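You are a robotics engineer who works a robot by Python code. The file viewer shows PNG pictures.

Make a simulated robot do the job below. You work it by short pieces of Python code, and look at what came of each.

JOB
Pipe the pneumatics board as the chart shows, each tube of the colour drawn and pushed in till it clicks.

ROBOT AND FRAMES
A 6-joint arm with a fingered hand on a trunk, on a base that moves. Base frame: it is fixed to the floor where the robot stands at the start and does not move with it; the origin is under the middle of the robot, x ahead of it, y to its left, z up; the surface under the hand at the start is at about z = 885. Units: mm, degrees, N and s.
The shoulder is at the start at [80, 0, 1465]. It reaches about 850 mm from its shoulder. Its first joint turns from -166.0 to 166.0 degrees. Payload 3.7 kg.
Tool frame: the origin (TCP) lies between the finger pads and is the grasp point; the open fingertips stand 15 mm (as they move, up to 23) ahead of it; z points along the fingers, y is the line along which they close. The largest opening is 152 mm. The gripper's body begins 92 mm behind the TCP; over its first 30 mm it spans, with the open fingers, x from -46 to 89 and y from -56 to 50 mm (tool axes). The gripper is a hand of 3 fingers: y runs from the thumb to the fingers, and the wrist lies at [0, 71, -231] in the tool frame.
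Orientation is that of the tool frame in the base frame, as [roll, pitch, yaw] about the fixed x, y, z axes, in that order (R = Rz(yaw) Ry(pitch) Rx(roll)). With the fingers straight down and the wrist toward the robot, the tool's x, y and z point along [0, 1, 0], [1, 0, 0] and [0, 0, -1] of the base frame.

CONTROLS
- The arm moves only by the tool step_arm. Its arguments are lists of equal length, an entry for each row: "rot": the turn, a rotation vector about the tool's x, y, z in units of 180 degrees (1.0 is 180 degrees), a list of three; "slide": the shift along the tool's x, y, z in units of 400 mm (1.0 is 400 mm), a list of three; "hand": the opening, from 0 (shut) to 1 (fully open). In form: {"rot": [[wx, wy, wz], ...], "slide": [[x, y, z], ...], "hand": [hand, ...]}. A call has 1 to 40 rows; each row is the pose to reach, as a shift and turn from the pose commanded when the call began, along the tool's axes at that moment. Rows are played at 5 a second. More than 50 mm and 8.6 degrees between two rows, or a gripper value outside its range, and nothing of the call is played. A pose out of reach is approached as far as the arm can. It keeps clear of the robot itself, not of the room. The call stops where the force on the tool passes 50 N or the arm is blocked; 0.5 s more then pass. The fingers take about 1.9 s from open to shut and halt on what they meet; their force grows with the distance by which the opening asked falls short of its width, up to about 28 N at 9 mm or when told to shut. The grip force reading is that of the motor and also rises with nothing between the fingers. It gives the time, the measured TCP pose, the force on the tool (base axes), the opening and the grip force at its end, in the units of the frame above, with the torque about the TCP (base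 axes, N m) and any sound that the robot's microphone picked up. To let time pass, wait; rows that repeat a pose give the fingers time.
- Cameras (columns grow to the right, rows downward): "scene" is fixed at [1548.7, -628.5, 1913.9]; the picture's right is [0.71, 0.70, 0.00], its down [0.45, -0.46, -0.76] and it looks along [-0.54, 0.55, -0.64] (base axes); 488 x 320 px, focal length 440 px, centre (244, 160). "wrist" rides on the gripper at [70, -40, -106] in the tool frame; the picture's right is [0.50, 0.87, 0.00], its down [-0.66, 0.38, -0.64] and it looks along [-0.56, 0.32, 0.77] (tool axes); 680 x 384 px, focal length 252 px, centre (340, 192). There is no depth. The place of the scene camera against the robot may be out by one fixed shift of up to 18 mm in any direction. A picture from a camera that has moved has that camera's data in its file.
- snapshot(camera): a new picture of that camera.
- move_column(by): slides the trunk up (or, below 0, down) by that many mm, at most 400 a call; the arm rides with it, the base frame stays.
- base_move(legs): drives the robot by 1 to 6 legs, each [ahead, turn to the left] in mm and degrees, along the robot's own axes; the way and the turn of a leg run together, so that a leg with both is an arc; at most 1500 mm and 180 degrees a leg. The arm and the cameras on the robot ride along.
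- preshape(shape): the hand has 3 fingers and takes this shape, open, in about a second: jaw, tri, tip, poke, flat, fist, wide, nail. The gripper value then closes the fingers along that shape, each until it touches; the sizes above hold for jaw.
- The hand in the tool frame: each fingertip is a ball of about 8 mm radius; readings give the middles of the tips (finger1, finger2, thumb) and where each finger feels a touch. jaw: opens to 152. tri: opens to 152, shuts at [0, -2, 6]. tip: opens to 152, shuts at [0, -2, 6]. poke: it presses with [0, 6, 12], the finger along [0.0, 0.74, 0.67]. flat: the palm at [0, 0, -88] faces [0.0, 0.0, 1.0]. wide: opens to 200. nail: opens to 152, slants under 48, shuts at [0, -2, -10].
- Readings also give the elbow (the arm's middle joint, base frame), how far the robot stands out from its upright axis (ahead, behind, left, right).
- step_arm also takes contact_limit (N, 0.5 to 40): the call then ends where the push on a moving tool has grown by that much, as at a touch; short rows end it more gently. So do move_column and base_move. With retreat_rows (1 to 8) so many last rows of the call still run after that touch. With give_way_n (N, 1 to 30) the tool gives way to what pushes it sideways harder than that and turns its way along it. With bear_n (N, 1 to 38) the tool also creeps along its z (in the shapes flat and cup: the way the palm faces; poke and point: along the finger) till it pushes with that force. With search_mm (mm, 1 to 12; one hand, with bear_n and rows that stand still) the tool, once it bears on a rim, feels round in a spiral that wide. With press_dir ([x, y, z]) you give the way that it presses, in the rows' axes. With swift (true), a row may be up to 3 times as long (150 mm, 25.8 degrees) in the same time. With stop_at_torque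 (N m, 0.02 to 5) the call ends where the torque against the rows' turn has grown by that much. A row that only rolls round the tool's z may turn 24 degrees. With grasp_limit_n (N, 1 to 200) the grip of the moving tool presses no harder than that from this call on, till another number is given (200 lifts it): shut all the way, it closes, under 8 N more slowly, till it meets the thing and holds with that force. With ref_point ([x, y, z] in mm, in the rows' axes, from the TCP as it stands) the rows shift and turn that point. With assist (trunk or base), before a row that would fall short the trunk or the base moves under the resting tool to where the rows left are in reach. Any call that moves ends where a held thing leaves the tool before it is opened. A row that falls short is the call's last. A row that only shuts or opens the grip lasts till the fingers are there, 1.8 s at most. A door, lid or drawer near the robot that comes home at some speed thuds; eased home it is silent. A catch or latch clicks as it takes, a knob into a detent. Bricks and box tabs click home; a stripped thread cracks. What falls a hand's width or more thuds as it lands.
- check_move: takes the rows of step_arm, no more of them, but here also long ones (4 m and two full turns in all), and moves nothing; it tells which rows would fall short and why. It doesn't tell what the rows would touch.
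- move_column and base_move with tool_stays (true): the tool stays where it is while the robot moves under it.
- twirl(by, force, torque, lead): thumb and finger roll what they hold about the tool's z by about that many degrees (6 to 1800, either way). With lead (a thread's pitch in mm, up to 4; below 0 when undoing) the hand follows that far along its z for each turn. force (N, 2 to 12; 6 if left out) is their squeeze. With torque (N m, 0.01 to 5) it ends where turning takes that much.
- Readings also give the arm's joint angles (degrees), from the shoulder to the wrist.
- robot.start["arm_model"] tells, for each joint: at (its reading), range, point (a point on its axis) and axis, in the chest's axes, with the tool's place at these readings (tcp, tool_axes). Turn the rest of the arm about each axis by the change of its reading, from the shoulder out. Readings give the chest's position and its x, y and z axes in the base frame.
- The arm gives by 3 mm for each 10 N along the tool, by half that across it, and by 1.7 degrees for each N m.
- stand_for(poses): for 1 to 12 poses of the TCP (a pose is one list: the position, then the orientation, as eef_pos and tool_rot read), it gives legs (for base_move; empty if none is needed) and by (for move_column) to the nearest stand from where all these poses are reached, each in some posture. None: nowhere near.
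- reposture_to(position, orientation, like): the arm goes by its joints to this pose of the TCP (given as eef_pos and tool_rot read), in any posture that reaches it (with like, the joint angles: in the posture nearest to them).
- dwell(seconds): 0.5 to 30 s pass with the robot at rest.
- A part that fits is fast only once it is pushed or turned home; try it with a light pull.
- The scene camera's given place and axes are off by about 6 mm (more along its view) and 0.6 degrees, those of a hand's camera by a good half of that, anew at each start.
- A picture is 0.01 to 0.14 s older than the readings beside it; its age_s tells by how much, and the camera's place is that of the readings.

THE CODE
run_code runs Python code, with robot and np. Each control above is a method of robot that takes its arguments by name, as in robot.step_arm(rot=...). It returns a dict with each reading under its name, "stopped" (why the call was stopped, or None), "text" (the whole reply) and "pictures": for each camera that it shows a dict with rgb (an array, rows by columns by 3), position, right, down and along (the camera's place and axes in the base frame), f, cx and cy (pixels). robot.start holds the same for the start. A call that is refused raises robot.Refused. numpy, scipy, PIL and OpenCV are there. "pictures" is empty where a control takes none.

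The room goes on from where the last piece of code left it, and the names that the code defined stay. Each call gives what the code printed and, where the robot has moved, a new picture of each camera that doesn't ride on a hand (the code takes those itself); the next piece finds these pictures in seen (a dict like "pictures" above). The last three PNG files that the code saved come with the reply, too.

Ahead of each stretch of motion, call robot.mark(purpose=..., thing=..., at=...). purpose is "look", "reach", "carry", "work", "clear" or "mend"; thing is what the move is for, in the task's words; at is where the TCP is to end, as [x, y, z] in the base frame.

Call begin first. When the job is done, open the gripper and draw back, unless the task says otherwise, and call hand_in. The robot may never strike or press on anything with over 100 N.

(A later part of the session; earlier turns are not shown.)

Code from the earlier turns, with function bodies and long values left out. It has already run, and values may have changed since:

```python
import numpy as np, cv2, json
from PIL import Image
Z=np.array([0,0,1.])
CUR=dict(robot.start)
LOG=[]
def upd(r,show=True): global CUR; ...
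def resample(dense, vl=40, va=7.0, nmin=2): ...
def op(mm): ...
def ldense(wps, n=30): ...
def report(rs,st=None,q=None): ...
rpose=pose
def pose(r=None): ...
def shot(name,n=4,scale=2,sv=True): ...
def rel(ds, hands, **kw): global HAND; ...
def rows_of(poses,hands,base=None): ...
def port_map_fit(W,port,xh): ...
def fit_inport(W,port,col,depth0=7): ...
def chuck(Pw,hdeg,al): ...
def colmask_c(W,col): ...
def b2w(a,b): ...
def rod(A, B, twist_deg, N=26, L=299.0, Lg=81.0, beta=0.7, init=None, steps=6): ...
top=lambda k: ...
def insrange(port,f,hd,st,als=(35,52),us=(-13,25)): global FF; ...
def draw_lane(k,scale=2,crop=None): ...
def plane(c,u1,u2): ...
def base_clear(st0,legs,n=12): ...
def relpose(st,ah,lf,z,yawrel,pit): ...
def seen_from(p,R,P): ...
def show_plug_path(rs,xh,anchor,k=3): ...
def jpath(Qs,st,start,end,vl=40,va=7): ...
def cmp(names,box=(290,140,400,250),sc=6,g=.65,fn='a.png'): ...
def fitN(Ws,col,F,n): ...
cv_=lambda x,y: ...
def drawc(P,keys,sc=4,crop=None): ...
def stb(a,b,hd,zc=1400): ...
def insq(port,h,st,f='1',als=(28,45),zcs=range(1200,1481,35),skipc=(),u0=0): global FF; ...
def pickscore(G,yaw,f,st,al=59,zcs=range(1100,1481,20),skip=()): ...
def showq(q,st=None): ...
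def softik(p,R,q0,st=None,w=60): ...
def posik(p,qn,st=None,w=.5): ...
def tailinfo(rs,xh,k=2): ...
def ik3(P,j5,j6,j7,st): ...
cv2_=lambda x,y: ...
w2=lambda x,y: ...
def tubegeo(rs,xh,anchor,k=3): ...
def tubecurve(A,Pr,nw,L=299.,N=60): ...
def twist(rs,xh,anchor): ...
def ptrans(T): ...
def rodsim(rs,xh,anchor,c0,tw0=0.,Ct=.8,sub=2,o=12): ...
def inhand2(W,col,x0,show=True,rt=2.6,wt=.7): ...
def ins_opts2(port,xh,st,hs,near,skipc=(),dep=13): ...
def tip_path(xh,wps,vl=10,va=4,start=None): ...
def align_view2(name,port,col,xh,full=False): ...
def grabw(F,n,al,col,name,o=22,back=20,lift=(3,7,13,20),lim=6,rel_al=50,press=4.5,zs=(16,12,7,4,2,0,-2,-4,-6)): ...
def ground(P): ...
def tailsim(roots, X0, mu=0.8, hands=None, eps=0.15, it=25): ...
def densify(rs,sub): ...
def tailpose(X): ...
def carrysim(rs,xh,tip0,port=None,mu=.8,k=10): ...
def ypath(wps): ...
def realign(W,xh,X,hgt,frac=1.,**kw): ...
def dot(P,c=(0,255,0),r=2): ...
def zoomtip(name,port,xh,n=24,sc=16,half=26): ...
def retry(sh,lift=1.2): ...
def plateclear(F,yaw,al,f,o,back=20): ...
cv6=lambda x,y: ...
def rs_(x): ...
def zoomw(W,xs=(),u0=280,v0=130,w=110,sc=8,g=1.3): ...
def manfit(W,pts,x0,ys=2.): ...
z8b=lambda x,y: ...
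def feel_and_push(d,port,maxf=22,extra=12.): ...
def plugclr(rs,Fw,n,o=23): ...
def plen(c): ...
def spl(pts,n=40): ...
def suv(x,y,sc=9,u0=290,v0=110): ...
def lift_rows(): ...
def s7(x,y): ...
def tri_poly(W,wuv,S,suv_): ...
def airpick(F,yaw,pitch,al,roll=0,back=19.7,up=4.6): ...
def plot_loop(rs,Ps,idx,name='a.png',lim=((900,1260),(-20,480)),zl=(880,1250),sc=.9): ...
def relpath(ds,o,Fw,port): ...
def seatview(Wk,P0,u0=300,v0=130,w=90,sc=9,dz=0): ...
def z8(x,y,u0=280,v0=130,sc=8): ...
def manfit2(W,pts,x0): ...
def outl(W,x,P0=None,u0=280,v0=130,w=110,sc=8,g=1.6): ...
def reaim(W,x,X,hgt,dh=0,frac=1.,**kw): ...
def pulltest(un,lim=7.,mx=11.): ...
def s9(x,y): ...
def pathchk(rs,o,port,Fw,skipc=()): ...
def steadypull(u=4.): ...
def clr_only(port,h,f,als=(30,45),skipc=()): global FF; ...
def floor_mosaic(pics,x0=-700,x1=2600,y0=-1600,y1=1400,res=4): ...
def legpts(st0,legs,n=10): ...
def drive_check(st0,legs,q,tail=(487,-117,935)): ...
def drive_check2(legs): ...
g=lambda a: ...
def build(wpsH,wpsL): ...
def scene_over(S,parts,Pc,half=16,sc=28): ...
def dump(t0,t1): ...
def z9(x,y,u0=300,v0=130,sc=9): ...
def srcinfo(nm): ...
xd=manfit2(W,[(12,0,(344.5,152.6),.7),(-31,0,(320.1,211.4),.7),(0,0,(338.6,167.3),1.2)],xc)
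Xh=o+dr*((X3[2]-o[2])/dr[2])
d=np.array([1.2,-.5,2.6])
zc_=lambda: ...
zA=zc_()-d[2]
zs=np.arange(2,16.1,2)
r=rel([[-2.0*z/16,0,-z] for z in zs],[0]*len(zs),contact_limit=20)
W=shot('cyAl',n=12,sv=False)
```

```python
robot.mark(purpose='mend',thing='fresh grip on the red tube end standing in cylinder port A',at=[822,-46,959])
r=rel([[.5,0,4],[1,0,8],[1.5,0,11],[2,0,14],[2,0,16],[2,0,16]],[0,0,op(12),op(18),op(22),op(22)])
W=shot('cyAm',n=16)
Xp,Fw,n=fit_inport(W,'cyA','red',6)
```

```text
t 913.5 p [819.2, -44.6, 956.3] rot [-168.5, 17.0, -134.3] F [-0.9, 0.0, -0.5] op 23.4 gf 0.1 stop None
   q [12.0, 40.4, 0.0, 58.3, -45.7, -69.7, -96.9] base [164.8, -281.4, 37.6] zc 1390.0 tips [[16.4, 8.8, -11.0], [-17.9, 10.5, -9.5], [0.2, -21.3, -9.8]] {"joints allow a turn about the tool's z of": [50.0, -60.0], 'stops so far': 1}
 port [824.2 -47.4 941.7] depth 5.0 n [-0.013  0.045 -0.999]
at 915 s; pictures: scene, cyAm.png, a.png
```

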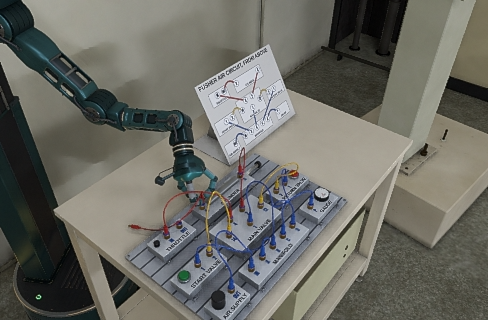

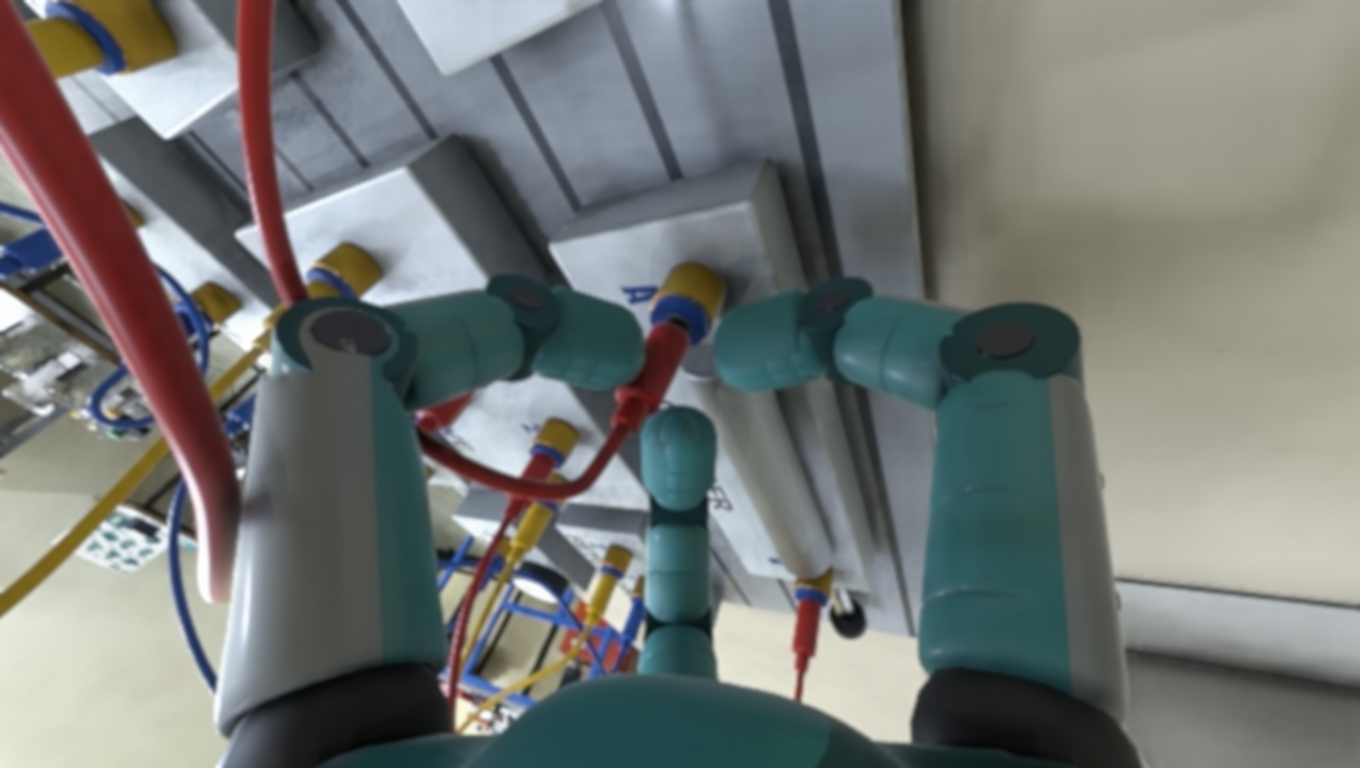

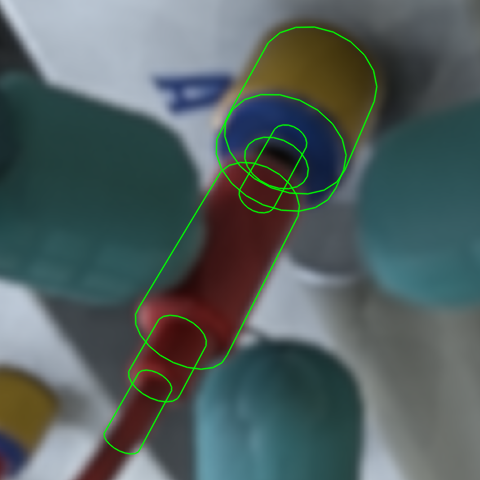

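```python
from scipy.spatial.transform import Rotation as Rot
for i,r_ in enumerate(LOG):
    if r_.get('heard')=='snap':
        for j in (i-2,i-1,i):
            q=LOG[j];Rm=Rot.from_euler('xyz',q['tool_rot'],degrees=True).as_matrix();nd=Rm.T@(-Z)
            if j==i-2 and q['gripper_force']<15: continue
            print(j,'z',q['eef_pos'][2],'down in tool',np.degrees(np.arcsin(nd[:2])).round(0),'F',q['ft_force'],'gf',q['gripper_force'],'op',q['opening'],q['fingertips'],q.get('heard'))
        print()
```

```text
30 z 955.8 down in tool [35. 19.] F [0.8, 0.2, -0.2] gf 20.1 op 8.4 [[6.2, 3.1, -12.6], [-12.1, 6.8, -10.8], [-0.2, -12.9, -11.3]] None
31 z 948.2 down in tool [35. 20.] F [-0.4, -0.4, 16.2] gf 19.9 op 8.9 [[4.5, 2.8, -13.4], [-12.1, 6.8, -10.8], [-0.2, -12.9, -11.3]] snap

42 z 955.7 down in tool [26. 16.] F [-0.7, 0.7, -0.4] gf 20.0 op 8.0 [[3.2, 1.7, -12.0], [-12.4, 8.1, -10.4], [-0.2, -14.2, -9.8]] None
43 z 946.7 down in tool [26. 15.] F [0.3, -2.5, 9.4] gf 20.7 op 8.5 [[2.2, 0.8, -14.5], [-12.4, 8.1, -10.4], [-0.2, -14.2, -9.8]] snap

57 z 956.8 down in tool [ -0. -49.] F [-1.1, -0.9, -0.8] gf 20.1 op 6.2 [[11.8, 6.9, -9.5], [-12.2, 6.1, -8.9], [0.2, -4.9, -14.6]] None
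58 z 948.7 down in tool [ -0. -50.] F [0.4, -2.1, 12.8] gf 20.0 op 5.9 [[11.8, 6.9, -9.5], [-12.2, 6.1, -8.9], [-0.4, -4.7, -15.2]] snap

73 z 963.5 down in tool [ -0. -46.] F [0.0, 0.7, 0.1] gf 19.6 op 10.1 [[10.9, 5.9, -10.5], [-13.0, 7.2, -11.2], [-0.4, -8.0, -14.4]] None
74 z 957.2 down in tool [ -0. -45.] F [-1.0, 0.9, -0.7] gf 20.0 op 10.1 [[10.9, 5.9, -10.5], [-13.0, 7.2, -11.2], [-0.4, -8.0, -14.4]] None
75 z 949.6 down in tool [ -1. -45.] F [-0.4, 0.2, 12.1] gf 20.4 op 11.5 [[10.9, 6.1, -11.6], [-11.7, 6.9, -11.9], [0.3, -8.2, -14.6]] snap

91 z 960.9 down in tool [46. 20.] F [0.7, 0.6, -1.1] gf 20.5 op 5.9 [[3.9, 3.5, -14.8], [-11.4, 5.9, -8.5], [0.7, -13.4, -8.7]] None
92 z 954.9 down in tool [46. 21.] F [0.2, -0.6, 13.2] gf 20.1 op 6.0 [[3.0, 2.0, -14.9], [-11.4, 5.9, -8.5], [0.7, -13.4, -8.7]] None
93 z 949.7 down in tool [46. 21.] F [1.2, 0.4, 16.8] gf 20.6 op 6.3 [[3.0, 2.0, -14.9], [-11.4, 5.5, -10.2], [0.4, -13.3, -9.7]] snap

125 z 959.3 down in tool [13.  7.] F [2.5, -0.9, 0.0] gf 21.8 op 8.2 [[12.1, 6.9, -10.0], [-9.2, 5.9, -11.4], [-0.4, -11.3, -10.5]] None
126 z 958.2 down in tool [12.  8.] F [2.6, -3.4, 13.1] gf 22.5 op 9.8 [[10.3, 7.1, -11.6], [-9.2, 5.9, -11.4], [-0.4, -11.3, -10.5]] None
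127 z 952.6 down in tool [12.  8.] F [0.7, -2.1, 16.5] gf 22.2 op 10.2 [[11.2, 6.2, -11.8], [-9.2, 5.9, -11.4], [-0.4, -11.3, -10.5]] snap

144 z 957.8 down in tool [36. 21.] F [0.8, -0.6, -3.5] gf 20.3 op 9.6 [[7.7, 4.3, -11.4], [-10.9, 6.4, -12.0], [0.1, -14.2, -11.3]] None
145 z 949.4 down in tool [36. 22.] F [-1.3, -0.7, 14.0] gf 20.2 op 10.3 [[7.1, 3.7, -12.7], [-10.9, 6.4, -12.0], [0.1, -14.2, -11.3]] snap

161 z 959.0 down in tool [37. 17.] F [-0.4, 0.3, -0.5] gf 20.0 op 9.2 [[8.2, 5.2, -11.2], [-11.9, 6.9, -9.4], [-0.5, -13.0, -9.9]] None
162 z 950.0 down in tool [37. 18.] F [-0.7, -0.4, 11.9] gf 20.6 op 10.4 [[8.6, 4.4, -11.8], [-11.0, 7.0, -11.2], [0.3, -13.9, -11.3]] snap

177 z 965.8 down in tool [ -0. -44.] F [-0.6, -0.3, -0.1] gf 20.2 op 5.6 [[11.0, 5.6, -10.5], [-11.3, 6.2, -10.4], [0.4, -5.5, -12.7]] None
178 z 957.8 down in tool [ -0. -44.] F [-0.5, -0.3, 4.7] gf 19.6 op 5.7 [[11.0, 5.6, -10.5], [-11.3, 6.2, -10.4], [0.4, -5.5, -12.7]] None
179 z 949.9 down in tool [  0. -45.] F [-1.4, -2.1, 17.6] gf 19.3 op 6.6 [[11.0, 5.6, -10.5], [-11.3, 6.2, -10.4], [0.1, -5.1, -14.8]] snap

191 z 968.7 down in tool [21. 10.] F [0.2, 0.4, 0.4] gf 19.5 op 8.9 [[8.4, 4.7, -11.0], [-10.8, 5.5, -10.6], [0.2, -12.2, -11.7]] None
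192 z 955.7 down in tool [21. 10.] F [0.3, 1.0, -0.2] gf 20.3 op 9.0 [[7.1, 3.4, -12.3], [-10.8, 5.5, -10.6], [0.2, -12.2, -11.7]] None
193 z 948.6 down in tool [22. 10.] F [0.3, 0.3, 11.3] gf 19.8 op 10.6 [[6.6, 3.7, -14.0], [-11.3, 5.8, -11.9], [0.2, -12.2, -11.7]] snap

211 z 957.6 down in tool [37. 20.] F [-0.6, 0.1, 0.5] gf 20.1 op 11.3 [[8.3, 5.6, -11.6], [-12.3, 7.4, -11.0], [-0.5, -13.0, -10.9]] None
212 z 950.8 down in tool [37. 19.] F [-0.7, -0.6, 10.1] gf 20.3 op 12.3 [[8.6, 4.8, -12.1], [-12.4, 6.7, -12.3], [-0.4, -14.1, -12.3]] snap

229 z 971.7 down in tool [17.  7.] F [0.7, -0.3, -2.6] gf 12.9 op 3.2 [[5.4, 2.8, -13.1], [-9.6, 4.8, -10.0], [-0.5, -10.6, -9.7]] None
230 z 965.1 down in tool [17.  8.] F [-0.1, -0.3, 10.5] gf 20.2 op 3.1 [[5.4, 2.8, -13.1], [-9.6, 4.8, -10.0], [-0.3, -10.0, -9.9]] snap

252 z 964.5 down in tool [31. 17.] F [0.3, -0.3, 0.6] gf 20.2 op 10.1 [[7.9, 5.2, -11.2], [-11.7, 7.2, -10.8], [0.0, -13.8, -10.4]] None
253 z 958.7 down in tool [26. 14.] F [0.9, -1.7, 2.6] gf 20.1 op 10.2 [[5.7, 3.8, -15.2], [-11.7, 7.2, -10.8], [0.0, -13.8, -10.4]] None
254 z 951.2 down in tool [25. 14.] F [0.9, 1.4, 11.9] gf 20.3 op 11.0 [[6.1, 3.4, -13.9], [-11.7, 7.2, -10.8], [0.0, -13.8, -10.4]] snap

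270 z 961.0 down in tool [39. 21.] F [0.6, 0.0, -2.6] gf 17.8 op 5.7 [[3.0, 2.0, -15.3], [-10.7, 6.9, -8.6], [0.8, -12.0, -9.6]] None
271 z 956.7 down in tool [39. 21.] F [0.3, 1.1, 13.2] gf 20.2 op 6.3 [[3.3, 1.0, -16.9], [-10.4, 6.9, -10.1], [0.8, -12.0, -9.6]] None
272 z 951.1 down in tool [40. 21.] F [0.6, 2.2, 12.5] gf 20.2 op 6.3 [[1.2, 1.1, -16.4], [-10.4, 6.9, -10.1], [0.8, -12.0, -9.6]] snap

289 z 957.2 down in tool [32. 17.] F [-0.3, -0.1, 0.7] gf 20.0 op 10.9 [[9.6, 4.5, -12.0], [-11.6, 6.3, -10.6], [-0.7, -12.4, -11.2]] None
290 z 950.4 down in tool [32. 17.] F [1.2, 0.1, 16.6] gf 19.8 op 11.5 [[8.0, 5.0, -11.6], [-12.3, 7.7, -12.6], [-0.1, -13.5, -12.0]] snap

309 z 956.8 down in tool [13.  8.] F [2.3, 1.7, 0.7] gf 17.8 op 9.2 [[9.6, 5.5, -10.2], [-11.1, 6.0, -10.0], [0.8, -13.9, -9.9]] None
310 z 949.1 down in tool [13.  8.] F [5.9, 5.2, 16.3] gf 22.3 op 9.7 [[9.3, 4.7, -12.3], [-10.7, 6.4, -10.8], [0.0, -14.1, -11.0]] snap

329 z 956.0 down in tool [12.  7.] F [1.9, -0.3, -0.1] gf 22.3 op 6.3 [[10.2, 5.9, -8.8], [-10.0, 6.6, -10.3], [-0.2, -12.3, -10.1]] None
330 z 950.5 down in tool [13.  8.] F [3.6, 1.9, 22.3] gf 21.7 op 7.7 [[10.0, 6.0, -10.5], [-10.8, 6.2, -10.1], [-0.2, -12.4, -10.4]] snap

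346 z 955.4 down in tool [14.  8.] F [1.3, 1.4, 0.7] gf 22.6 op 7.7 [[9.7, 6.2, -8.6], [-12.4, 7.8, -10.4], [0.0, -11.5, -9.5]] None
347 z 947.0 down in tool [14.  8.] F [4.5, 4.7, 14.8] gf 22.5 op 8.1 [[9.7, 6.4, -11.5], [-10.9, 6.2, -9.5], [-0.6, -11.0, -11.7]] snap

352 z 956.9 down in tool [6. 2.] F [0.7, 0.7, -3.7] gf 20.0 op 5.0 [[9.1, 5.4, -8.6], [-11.8, 5.7, -8.8], [0.5, -11.2, -10.4]] None
353 z 947.5 down in tool [6. 3.] F [3.2, 3.1, 18.5] gf 19.6 op 6.1 [[8.6, 4.8, -10.3], [-11.2, 5.7, -9.5], [0.5, -11.2, -10.4]] snap

381 z 956.5 down in tool [10.  6.] F [-2.3, 0.1, -0.5] gf 17.8 op 11.9 [[9.4, 5.0, -9.9], [-10.6, 5.7, -10.0], [-0.3, -17.4, -11.2]] None
382 z 950.7 down in tool [11.  6.] F [-9.1, -0.4, 13.3] gf 19.8 op 10.0 [[8.0, 4.9, -11.2], [-10.1, 5.6, -10.5], [-0.4, -14.0, -10.8]] None
383 z 948.0 down in tool [11.  7.] F [-0.3, -0.9, 14.4] gf 20.4 op 10.0 [[8.0, 4.9, -11.2], [-10.1, 5.6, -10.5], [-0.4, -14.0, -10.8]] snap
at 915 s; pictures: none, as the robot has not moved
```

```python
Pw=Fw-n*(17.7-(Fw[2]-Xp[2]))*0+0
Pw=Xp+(-n)*18.7
pc,Rc=chuck(Pw,14,14)
p0,R0=W['tp'],W['tR']
rs=resample(ldense([(p0,R0),(pc,Rc)]),6,3)
print(pc,p0,report(rs),plugclr(rs,Fw,n,23))
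r=upd(robot.step_arm(**rows_of(rs+[rs[-1]],[op(22)]*(len(rs)+1),(p0,R0))))
W=shot('cyAn',n=16,sv=False)
Xp,Fw,n=fit_inport(W,'cyA','red',5.5)
a_=W['tR'].T@(Fw-W['tp']);nn=W['tR'].T@n
s_=(-10-a_[2])/nn[2];print('axis at tool z=-10',(a_+nn*s_).round(1),'along',round(-s_,1))
```

```text
rows 4 err 0.0 margin 43.0 J4min 45.0 |J6|min 69.0 dq 4 elbow z 1162 chart 175 qend [ 13.  49.   0.  45. -43. -70. -99.]
[825.41947696 -47.98671281 956.51415739] [819.09756947 -46.23771402 954.2832665 ] True [np.float64(0.9), np.float64(2.9), np.float64(4.6), np.float64(5.3)]
t 918.7 p [824.0, -46.1, 957.9] rot [-173.1, 12.0, -135.4] F [0.5, -0.2, -0.1] op 22.5 gf 0.2 stop None
   q [13.4, 47.9, 0.0, 46.7, -42.2, -70.6, -99.3] base [164.7, -281.4, 37.6] zc 1390.0 tips [[16.3, 9.4, -10.3], [-16.3, 10.0, -10.4], [0.0, -19.5, -10.3]] {"joints allow a turn about the tool's z of": [20.0, -50.0], 'stops so far': 1}
 port [824.2 -46.9 942.3] depth 6.8 n [-0.068  0.005 -0.998]
axis at tool z=-10 [ -2.7  -1.6 -10. ] along 20.3
at 919 s; pictures: scene, a.png
```

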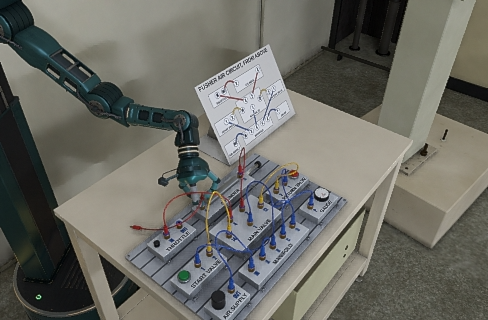

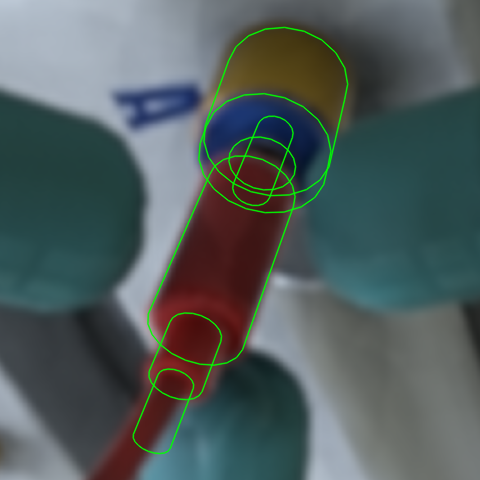

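```python
r=rel([[0,0,-.8]]*4,[0]*4,grasp_limit_n=22)
print(r.get('mean force'))
W=shot('cyAo',n=12,sv=False)
Image.fromarray(np.hstack([seatview(W,Xp,dz=6),zoomw(W,u0=300,w=90,sc=9)])).save('b.png')
```

```text
t 920.7 p [824.6, -48.1, 957.7] rot [-173.3, 11.7, -135.5] F [-3.7, -0.2, 0.3] op 7.9 gf 21.8 stop None
   q [13.5, 47.9, 0.0, 46.5, -42.2, -70.6, -99.5] base [164.7, -281.4, 37.6] zc 1390.7 tips [[9.9, 6.3, -9.8], [-11.3, 6.3, -10.8], [-0.1, -11.2, -10.7]] {'mean force': [-2.46, -0.66, 0.45], 'touch': [[4.8, 2.9, -1.6], [-6.9, 3.1, -10.3], [-0.6, -6.4, -10.8]], "joints allow a turn about the tool's z of": [20.0, -50.0], 'stops so far': 1}
[-2.46, -0.66, 0.45]
at 921 s; pictures: scene, b.png
```

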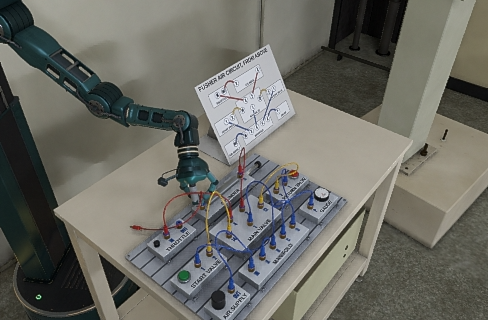

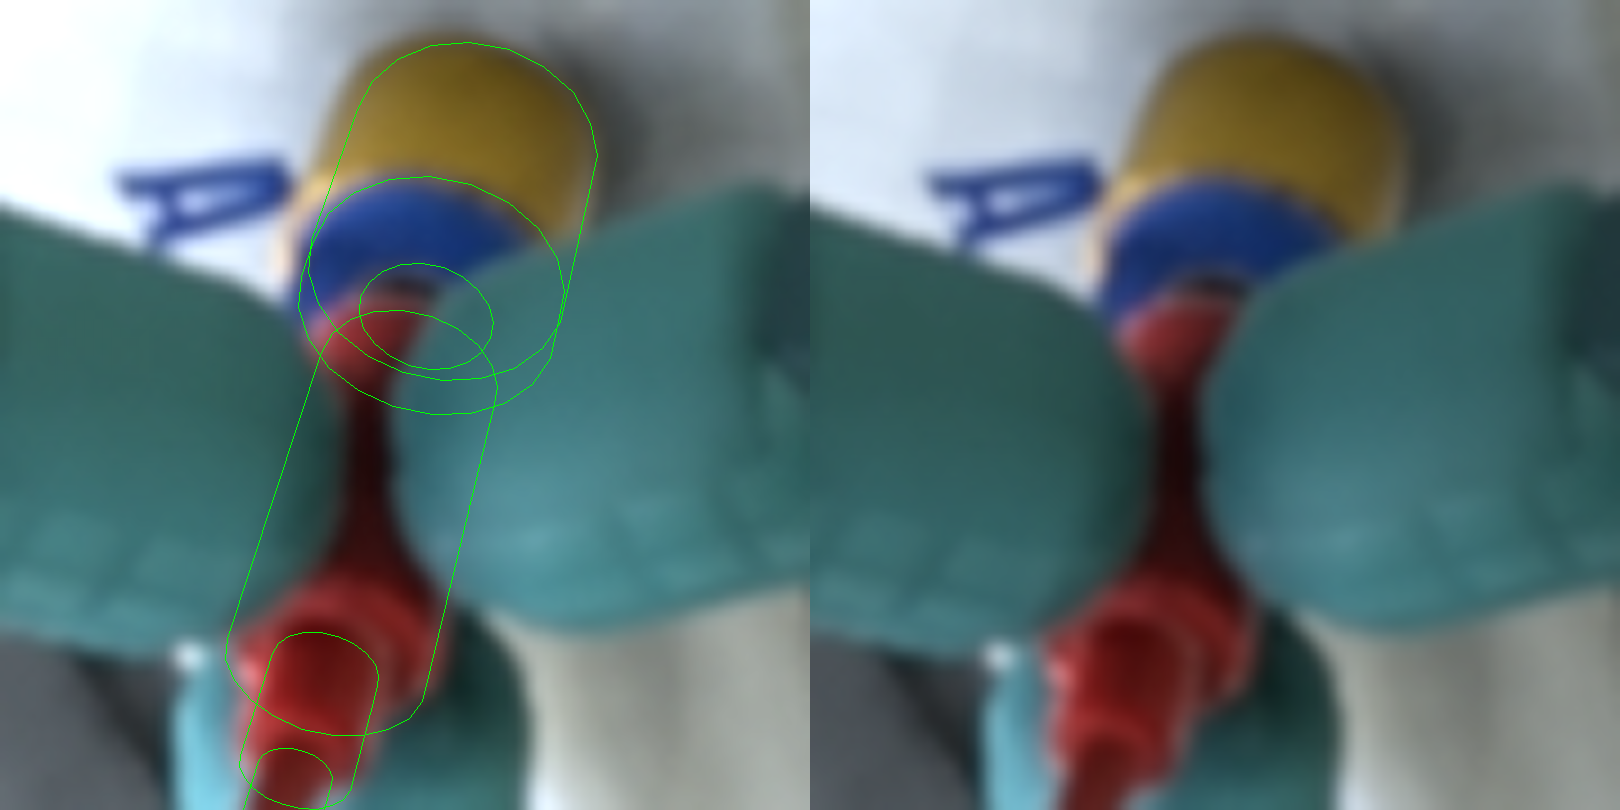

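```python
robot.mark(purpose='work',thing='red tube end into cylinder port A',at=[823,-47,950])
zs=np.arange(2,18.1,2)
r=rel([[-1.5-4.5*z/18,-.3,-z] for z in zs],[0]*len(zs),contact_limit=21)
print(r.get('heard'),r['moment'])
W=shot('cyAp',n=12,sv=False)
Xq,uv,rr=port_map_fit(W,'cyA',np.array([0,0,20,14,0.]))
Image.fromarray(np.hstack([seatview(W,Xq,dz=0),zoomw(W,u0=300,w=90,sc=9)])).save('b.png')
```

```text
t 922.8 p [822.7, -46.5, 953.5] rot [-172.7, 12.8, -135.4] F [-0.6, -2.3, 18.8] op 9.7 gf 22.9 stop None
   q [13.3, 47.2, 0.0, 46.4, -42.9, -69.3, -98.0] base [164.7, -281.4, 37.6] zc 1390.5 tips [[11.1, 6.1, -11.6], [-10.3, 6.6, -11.4], [0.2, -11.7, -12.3]] {'touch': [[4.0, 3.3, -4.7], [-6.8, 3.3, -8.8], [-1.5, -5.7, -8.1]], "joints allow a turn about the tool's z of": [20.0, -50.0], 'stops so far': 1}
None [0.0, 0.11, -0.02]
at 923 s; pictures: scene, b.png
```

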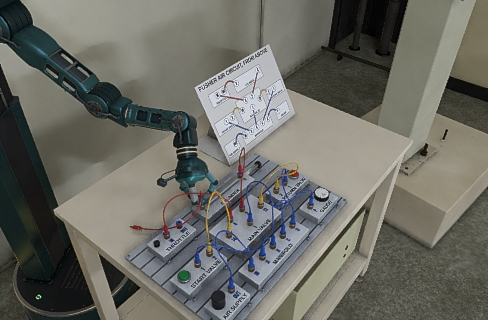

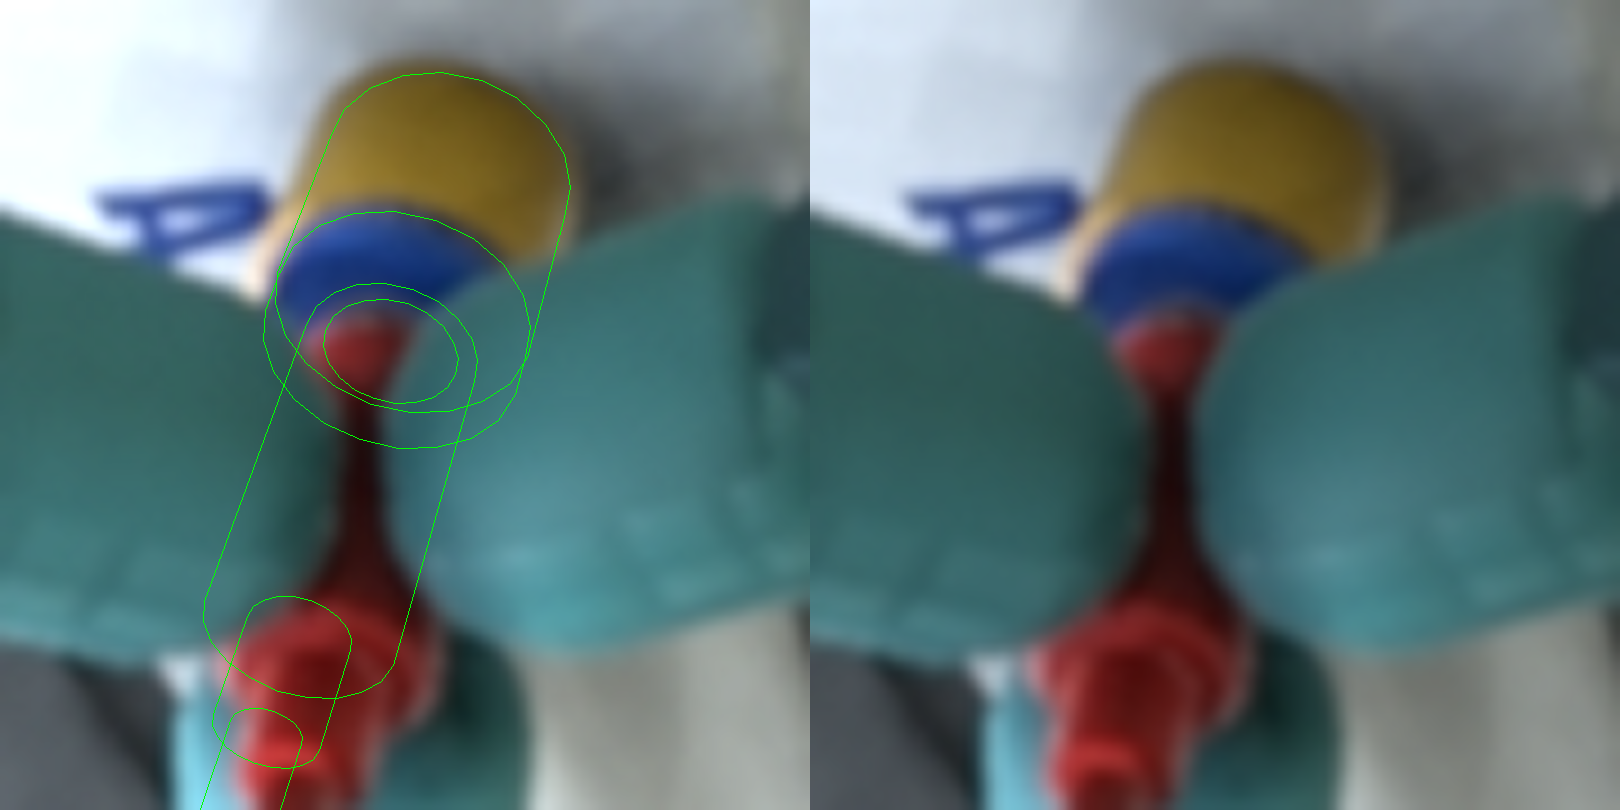

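```python
r=rel([[1.2,-.7,0],[2.4,-1.4,-1],[2.6,-1.5,-2.5],[2.6,-1.5,-4],[2.6,-1.5,-4]],[0]*5,contact_limit=8)
print(r.get('heard'),r['moment'])
W=shot('cyAq',n=12,sv=False)
Xq,uv,rr=port_map_fit(W,'cyA',np.array([0,0,20,14,0.]))
Image.fromarray(np.hstack([seatview(W,Xq,dz=0),zoomw(W,u0=300,w=90,sc=9)])).save('b.png')
```

```text
t 924.0 p [823.6, -48.9, 949.5] rot [-172.8, 12.7, -135.5] F [-4.1, 0.1, 19.6] op 10.0 gf 22.1 stop None
   q [13.5, 47.7, 0.0, 44.5, -43.1, -68.3, -97.2] base [164.7, -281.4, 37.6] zc 1390.5 tips [[11.1, 6.1, -11.6], [-11.6, 6.9, -11.9], [0.2, -11.7, -12.3]] {'touch': [[3.6, 3.0, -4.4], [-7.8, 2.6, -8.9], [-0.6, -5.8, -9.2]], "joints allow a turn about the tool's z of": [20.0, -50.0], 'heard': 'snap', 'stops so far': 1}
snap [0.0, 0.13, -0.04]
at 924 s; pictures: scene, b.png
```

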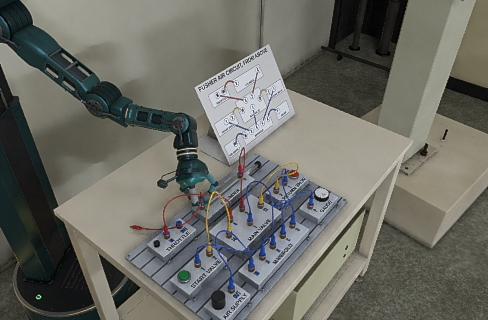

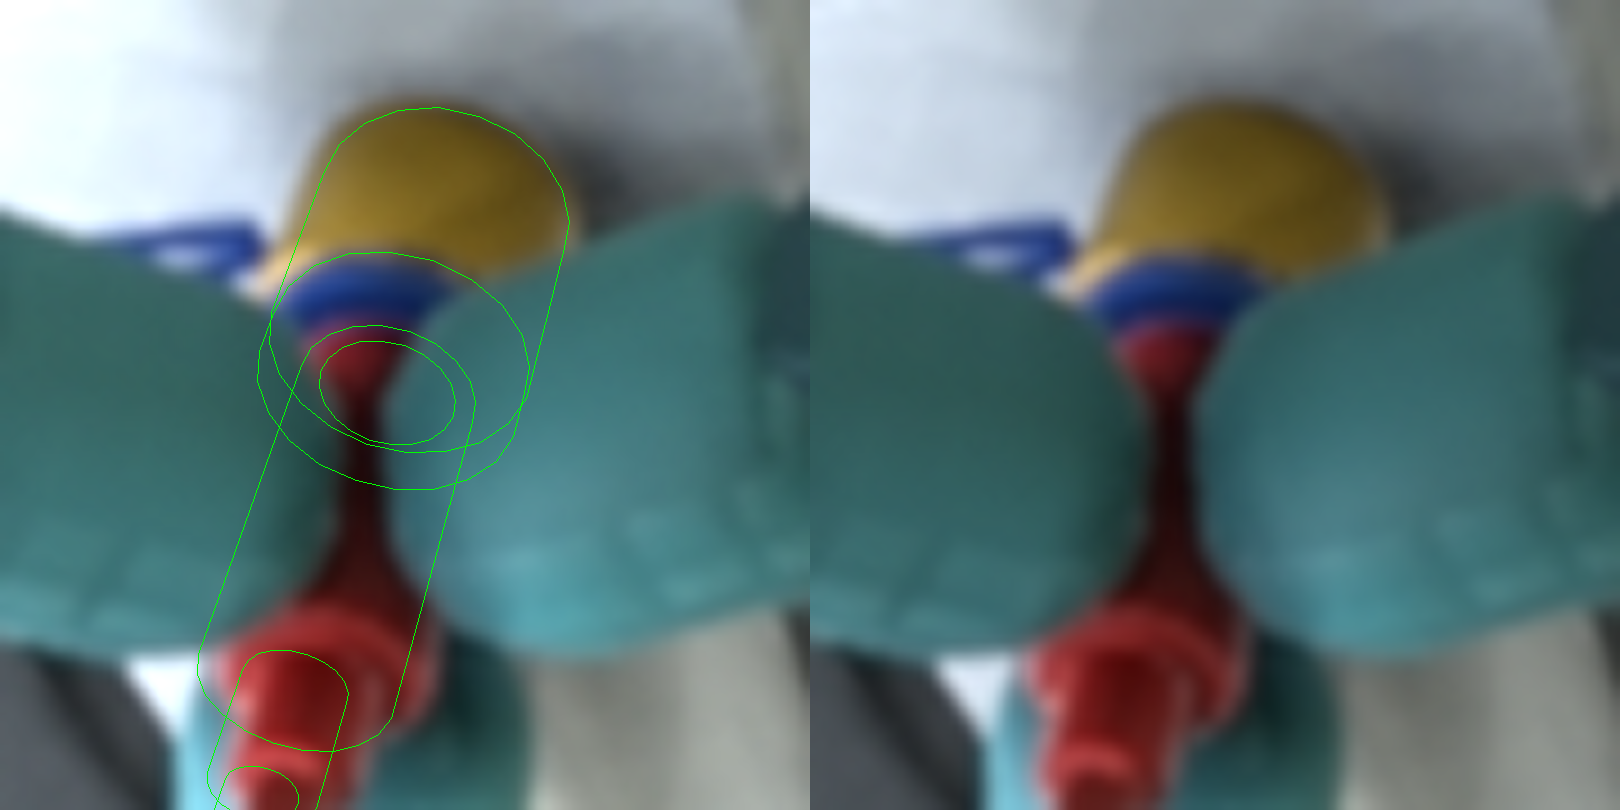

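```python
robot.mark(purpose='work',thing='light test pull on the red tube in cylinder port A',at=[823,-48,953])
r=rel([[.3,0,5],[.8,0,10],[1.2,0,14],[1.2,0,14],[1.2,0,14]],[0]*5);print(r['mean force'])
def pullto(target=5.5,steps=(3.5,3,2.5,2.5),ease=0.):
    z0=pose()[0][2]
    for u in steps:
        r=rel([[ease*u*.6,0,u*.6]]+[[ease*u,0,u]]*3,[0]*4,);F_=r['mean force'];rise=pose()[0][2]-z0
        print('  PULL',F_,'rise',round(rise,1),r.get('heard'))
        if F_[2]<-target or r.get('heard') or rise>6: break
    return F_[2],rise
```

```text
t 925.1 p [823.1, -47.5, 950.5] rot [-173.2, 12.0, -135.6] F [-0.9, 1.0, 2.0] op 9.1 gf 21.9 stop None
   q [13.5, 47.5, 0.0, 45.8, -42.4, -69.6, -98.6] base [164.8, -281.4, 37.6] zc 1390.3 tips [[11.1, 6.1, -11.6], [-11.3, 7.0, -11.9], [0.6, -10.6, -10.0]] {'mean force': [-2.14, 0.69, 2.5], 'touch': [[4.4, 3.1, -3.5], [-7.5, 2.9, -8.4], [-1.1, -5.5, -9.7]], "joints allow a turn about the tool's z of": [20.0, -50.0], 'stops so far': 1}
[-2.14, 0.69, 2.5]
at 925 s; pictures: scene
```

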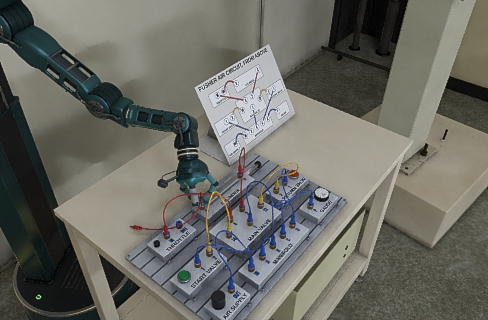

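```python
res_=pullto(5.5,(5.5,3,2.5,2.5))
W=shot('cyAr',n=12,sv=False)
Xq,uv,rr=port_map_fit(W,'cyA',np.array([0,0,20,14,0.]))
Image.fromarray(np.hstack([seatview(W,Xq,dz=0),zoomw(W,u0=300,w=90,sc=9)])).save('b.png')
```

```text
t 926.3 p [823.0, -49.2, 952.4] rot [-173.3, 11.8, -135.6] F [-2.1, 1.2, -0.1] op 6.1 gf 22.1 stop None
   q [13.5, 47.3, 0.0, 46.8, -42.2, -70.3, -99.3] base [164.7, -281.4, 37.6] zc 1391.7 tips [[10.1, 6.2, -8.8], [-11.6, 6.3, -9.8], [0.1, -10.9, -10.7]] {'mean force': [-1.88, 1.64, 0.03], 'touch': [[4.6, 2.9, -2.3], [-6.7, 4.4, -8.6], [-1.1, -5.9, -10.6]], "joints allow a turn about the tool's z of": [20.0, -50.0], 'stops so far': 1}
  PULL [-1.88, 1.64, 0.03] rise 2.5 None
t 927.2 p [823.1, -48.1, 953.4] rot [-173.3, 11.6, -135.5] F [-2.8, 3.7, -2.9] op 4.9 gf 21.8 stop None
   q [13.5, 47.2, 0.0, 47.4, -42.0, -70.7, -99.7] base [164.7, -281.4, 37.6] zc 1390.3 tips [[10.1, 6.2, -8.8], [-11.6, 6.3, -9.8], [0.1, -10.9, -10.7]] {'mean force': [-1.92, 2.01, -2.44], 'touch': [[4.3, 3.3, -2.0], [-6.8, 3.4, -9.7], [-1.0, -6.2, -10.8]], "joints allow a turn about the tool's z of": [30.0, -50.0], 'stops so far': 1}
  PULL [-1.92, 2.01, -2.44] rise 3.3 None
t 928.1 p [823.5, -48.5, 955.4] rot [-173.3, 11.5, -135.6] F [-2.5, 1.2, -3.5] op 4.3 gf 22.0 stop None
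   q [13.5, 47.3, 0.0, 47.6, -42.0, -71.0, -100.0] base [164.7, -281.4, 37.6] zc 1390.3 tips [[10.1, 6.2, -8.8], [-11.0, 7.0, -8.9], [-0.6, -11.3, -9.3]] {'mean force': [-3.38, 0.78, -3.68], 'touch': [[5.2, 2.8, -1.9], [-7.5, 3.5, -8.9], [-1.2, -6.3, -9.8]], "joints allow a turn about the tool's z of": [30.0, -50.0], 'stops so far': 1}
  PULL [-3.38, 0.78, -3.68] rise 5.0 None
t 929.0 p [822.9, -49.1, 956.6] rot [-173.3, 11.6, -135.5] F [-2.6, 1.2, -3.9] op 4.0 gf 22.0 stop None
   q [13.6, 47.1, 0.0, 48.4, -41.8, -71.3, -100.4] base [164.7, -281.4, 37.6] zc 1390.3 tips [[10.1, 6.2, -8.8], [-11.0, 7.0, -8.9], [-0.6, -11.3, -9.3]] {'mean force': [-2.3, 1.1, -3.85], 'touch': [[4.4, 3.4, -1.7], [-7.0, 4.2, -7.7], [-0.5, -6.4, -10.1]], "joints allow a turn about the tool's z of": [30.0, -50.0], 'stops so far': 1}
  PULL [-2.3, 1.1, -3.85] rise 6.7 None
at 929 s; pictures: scene, b.png
```

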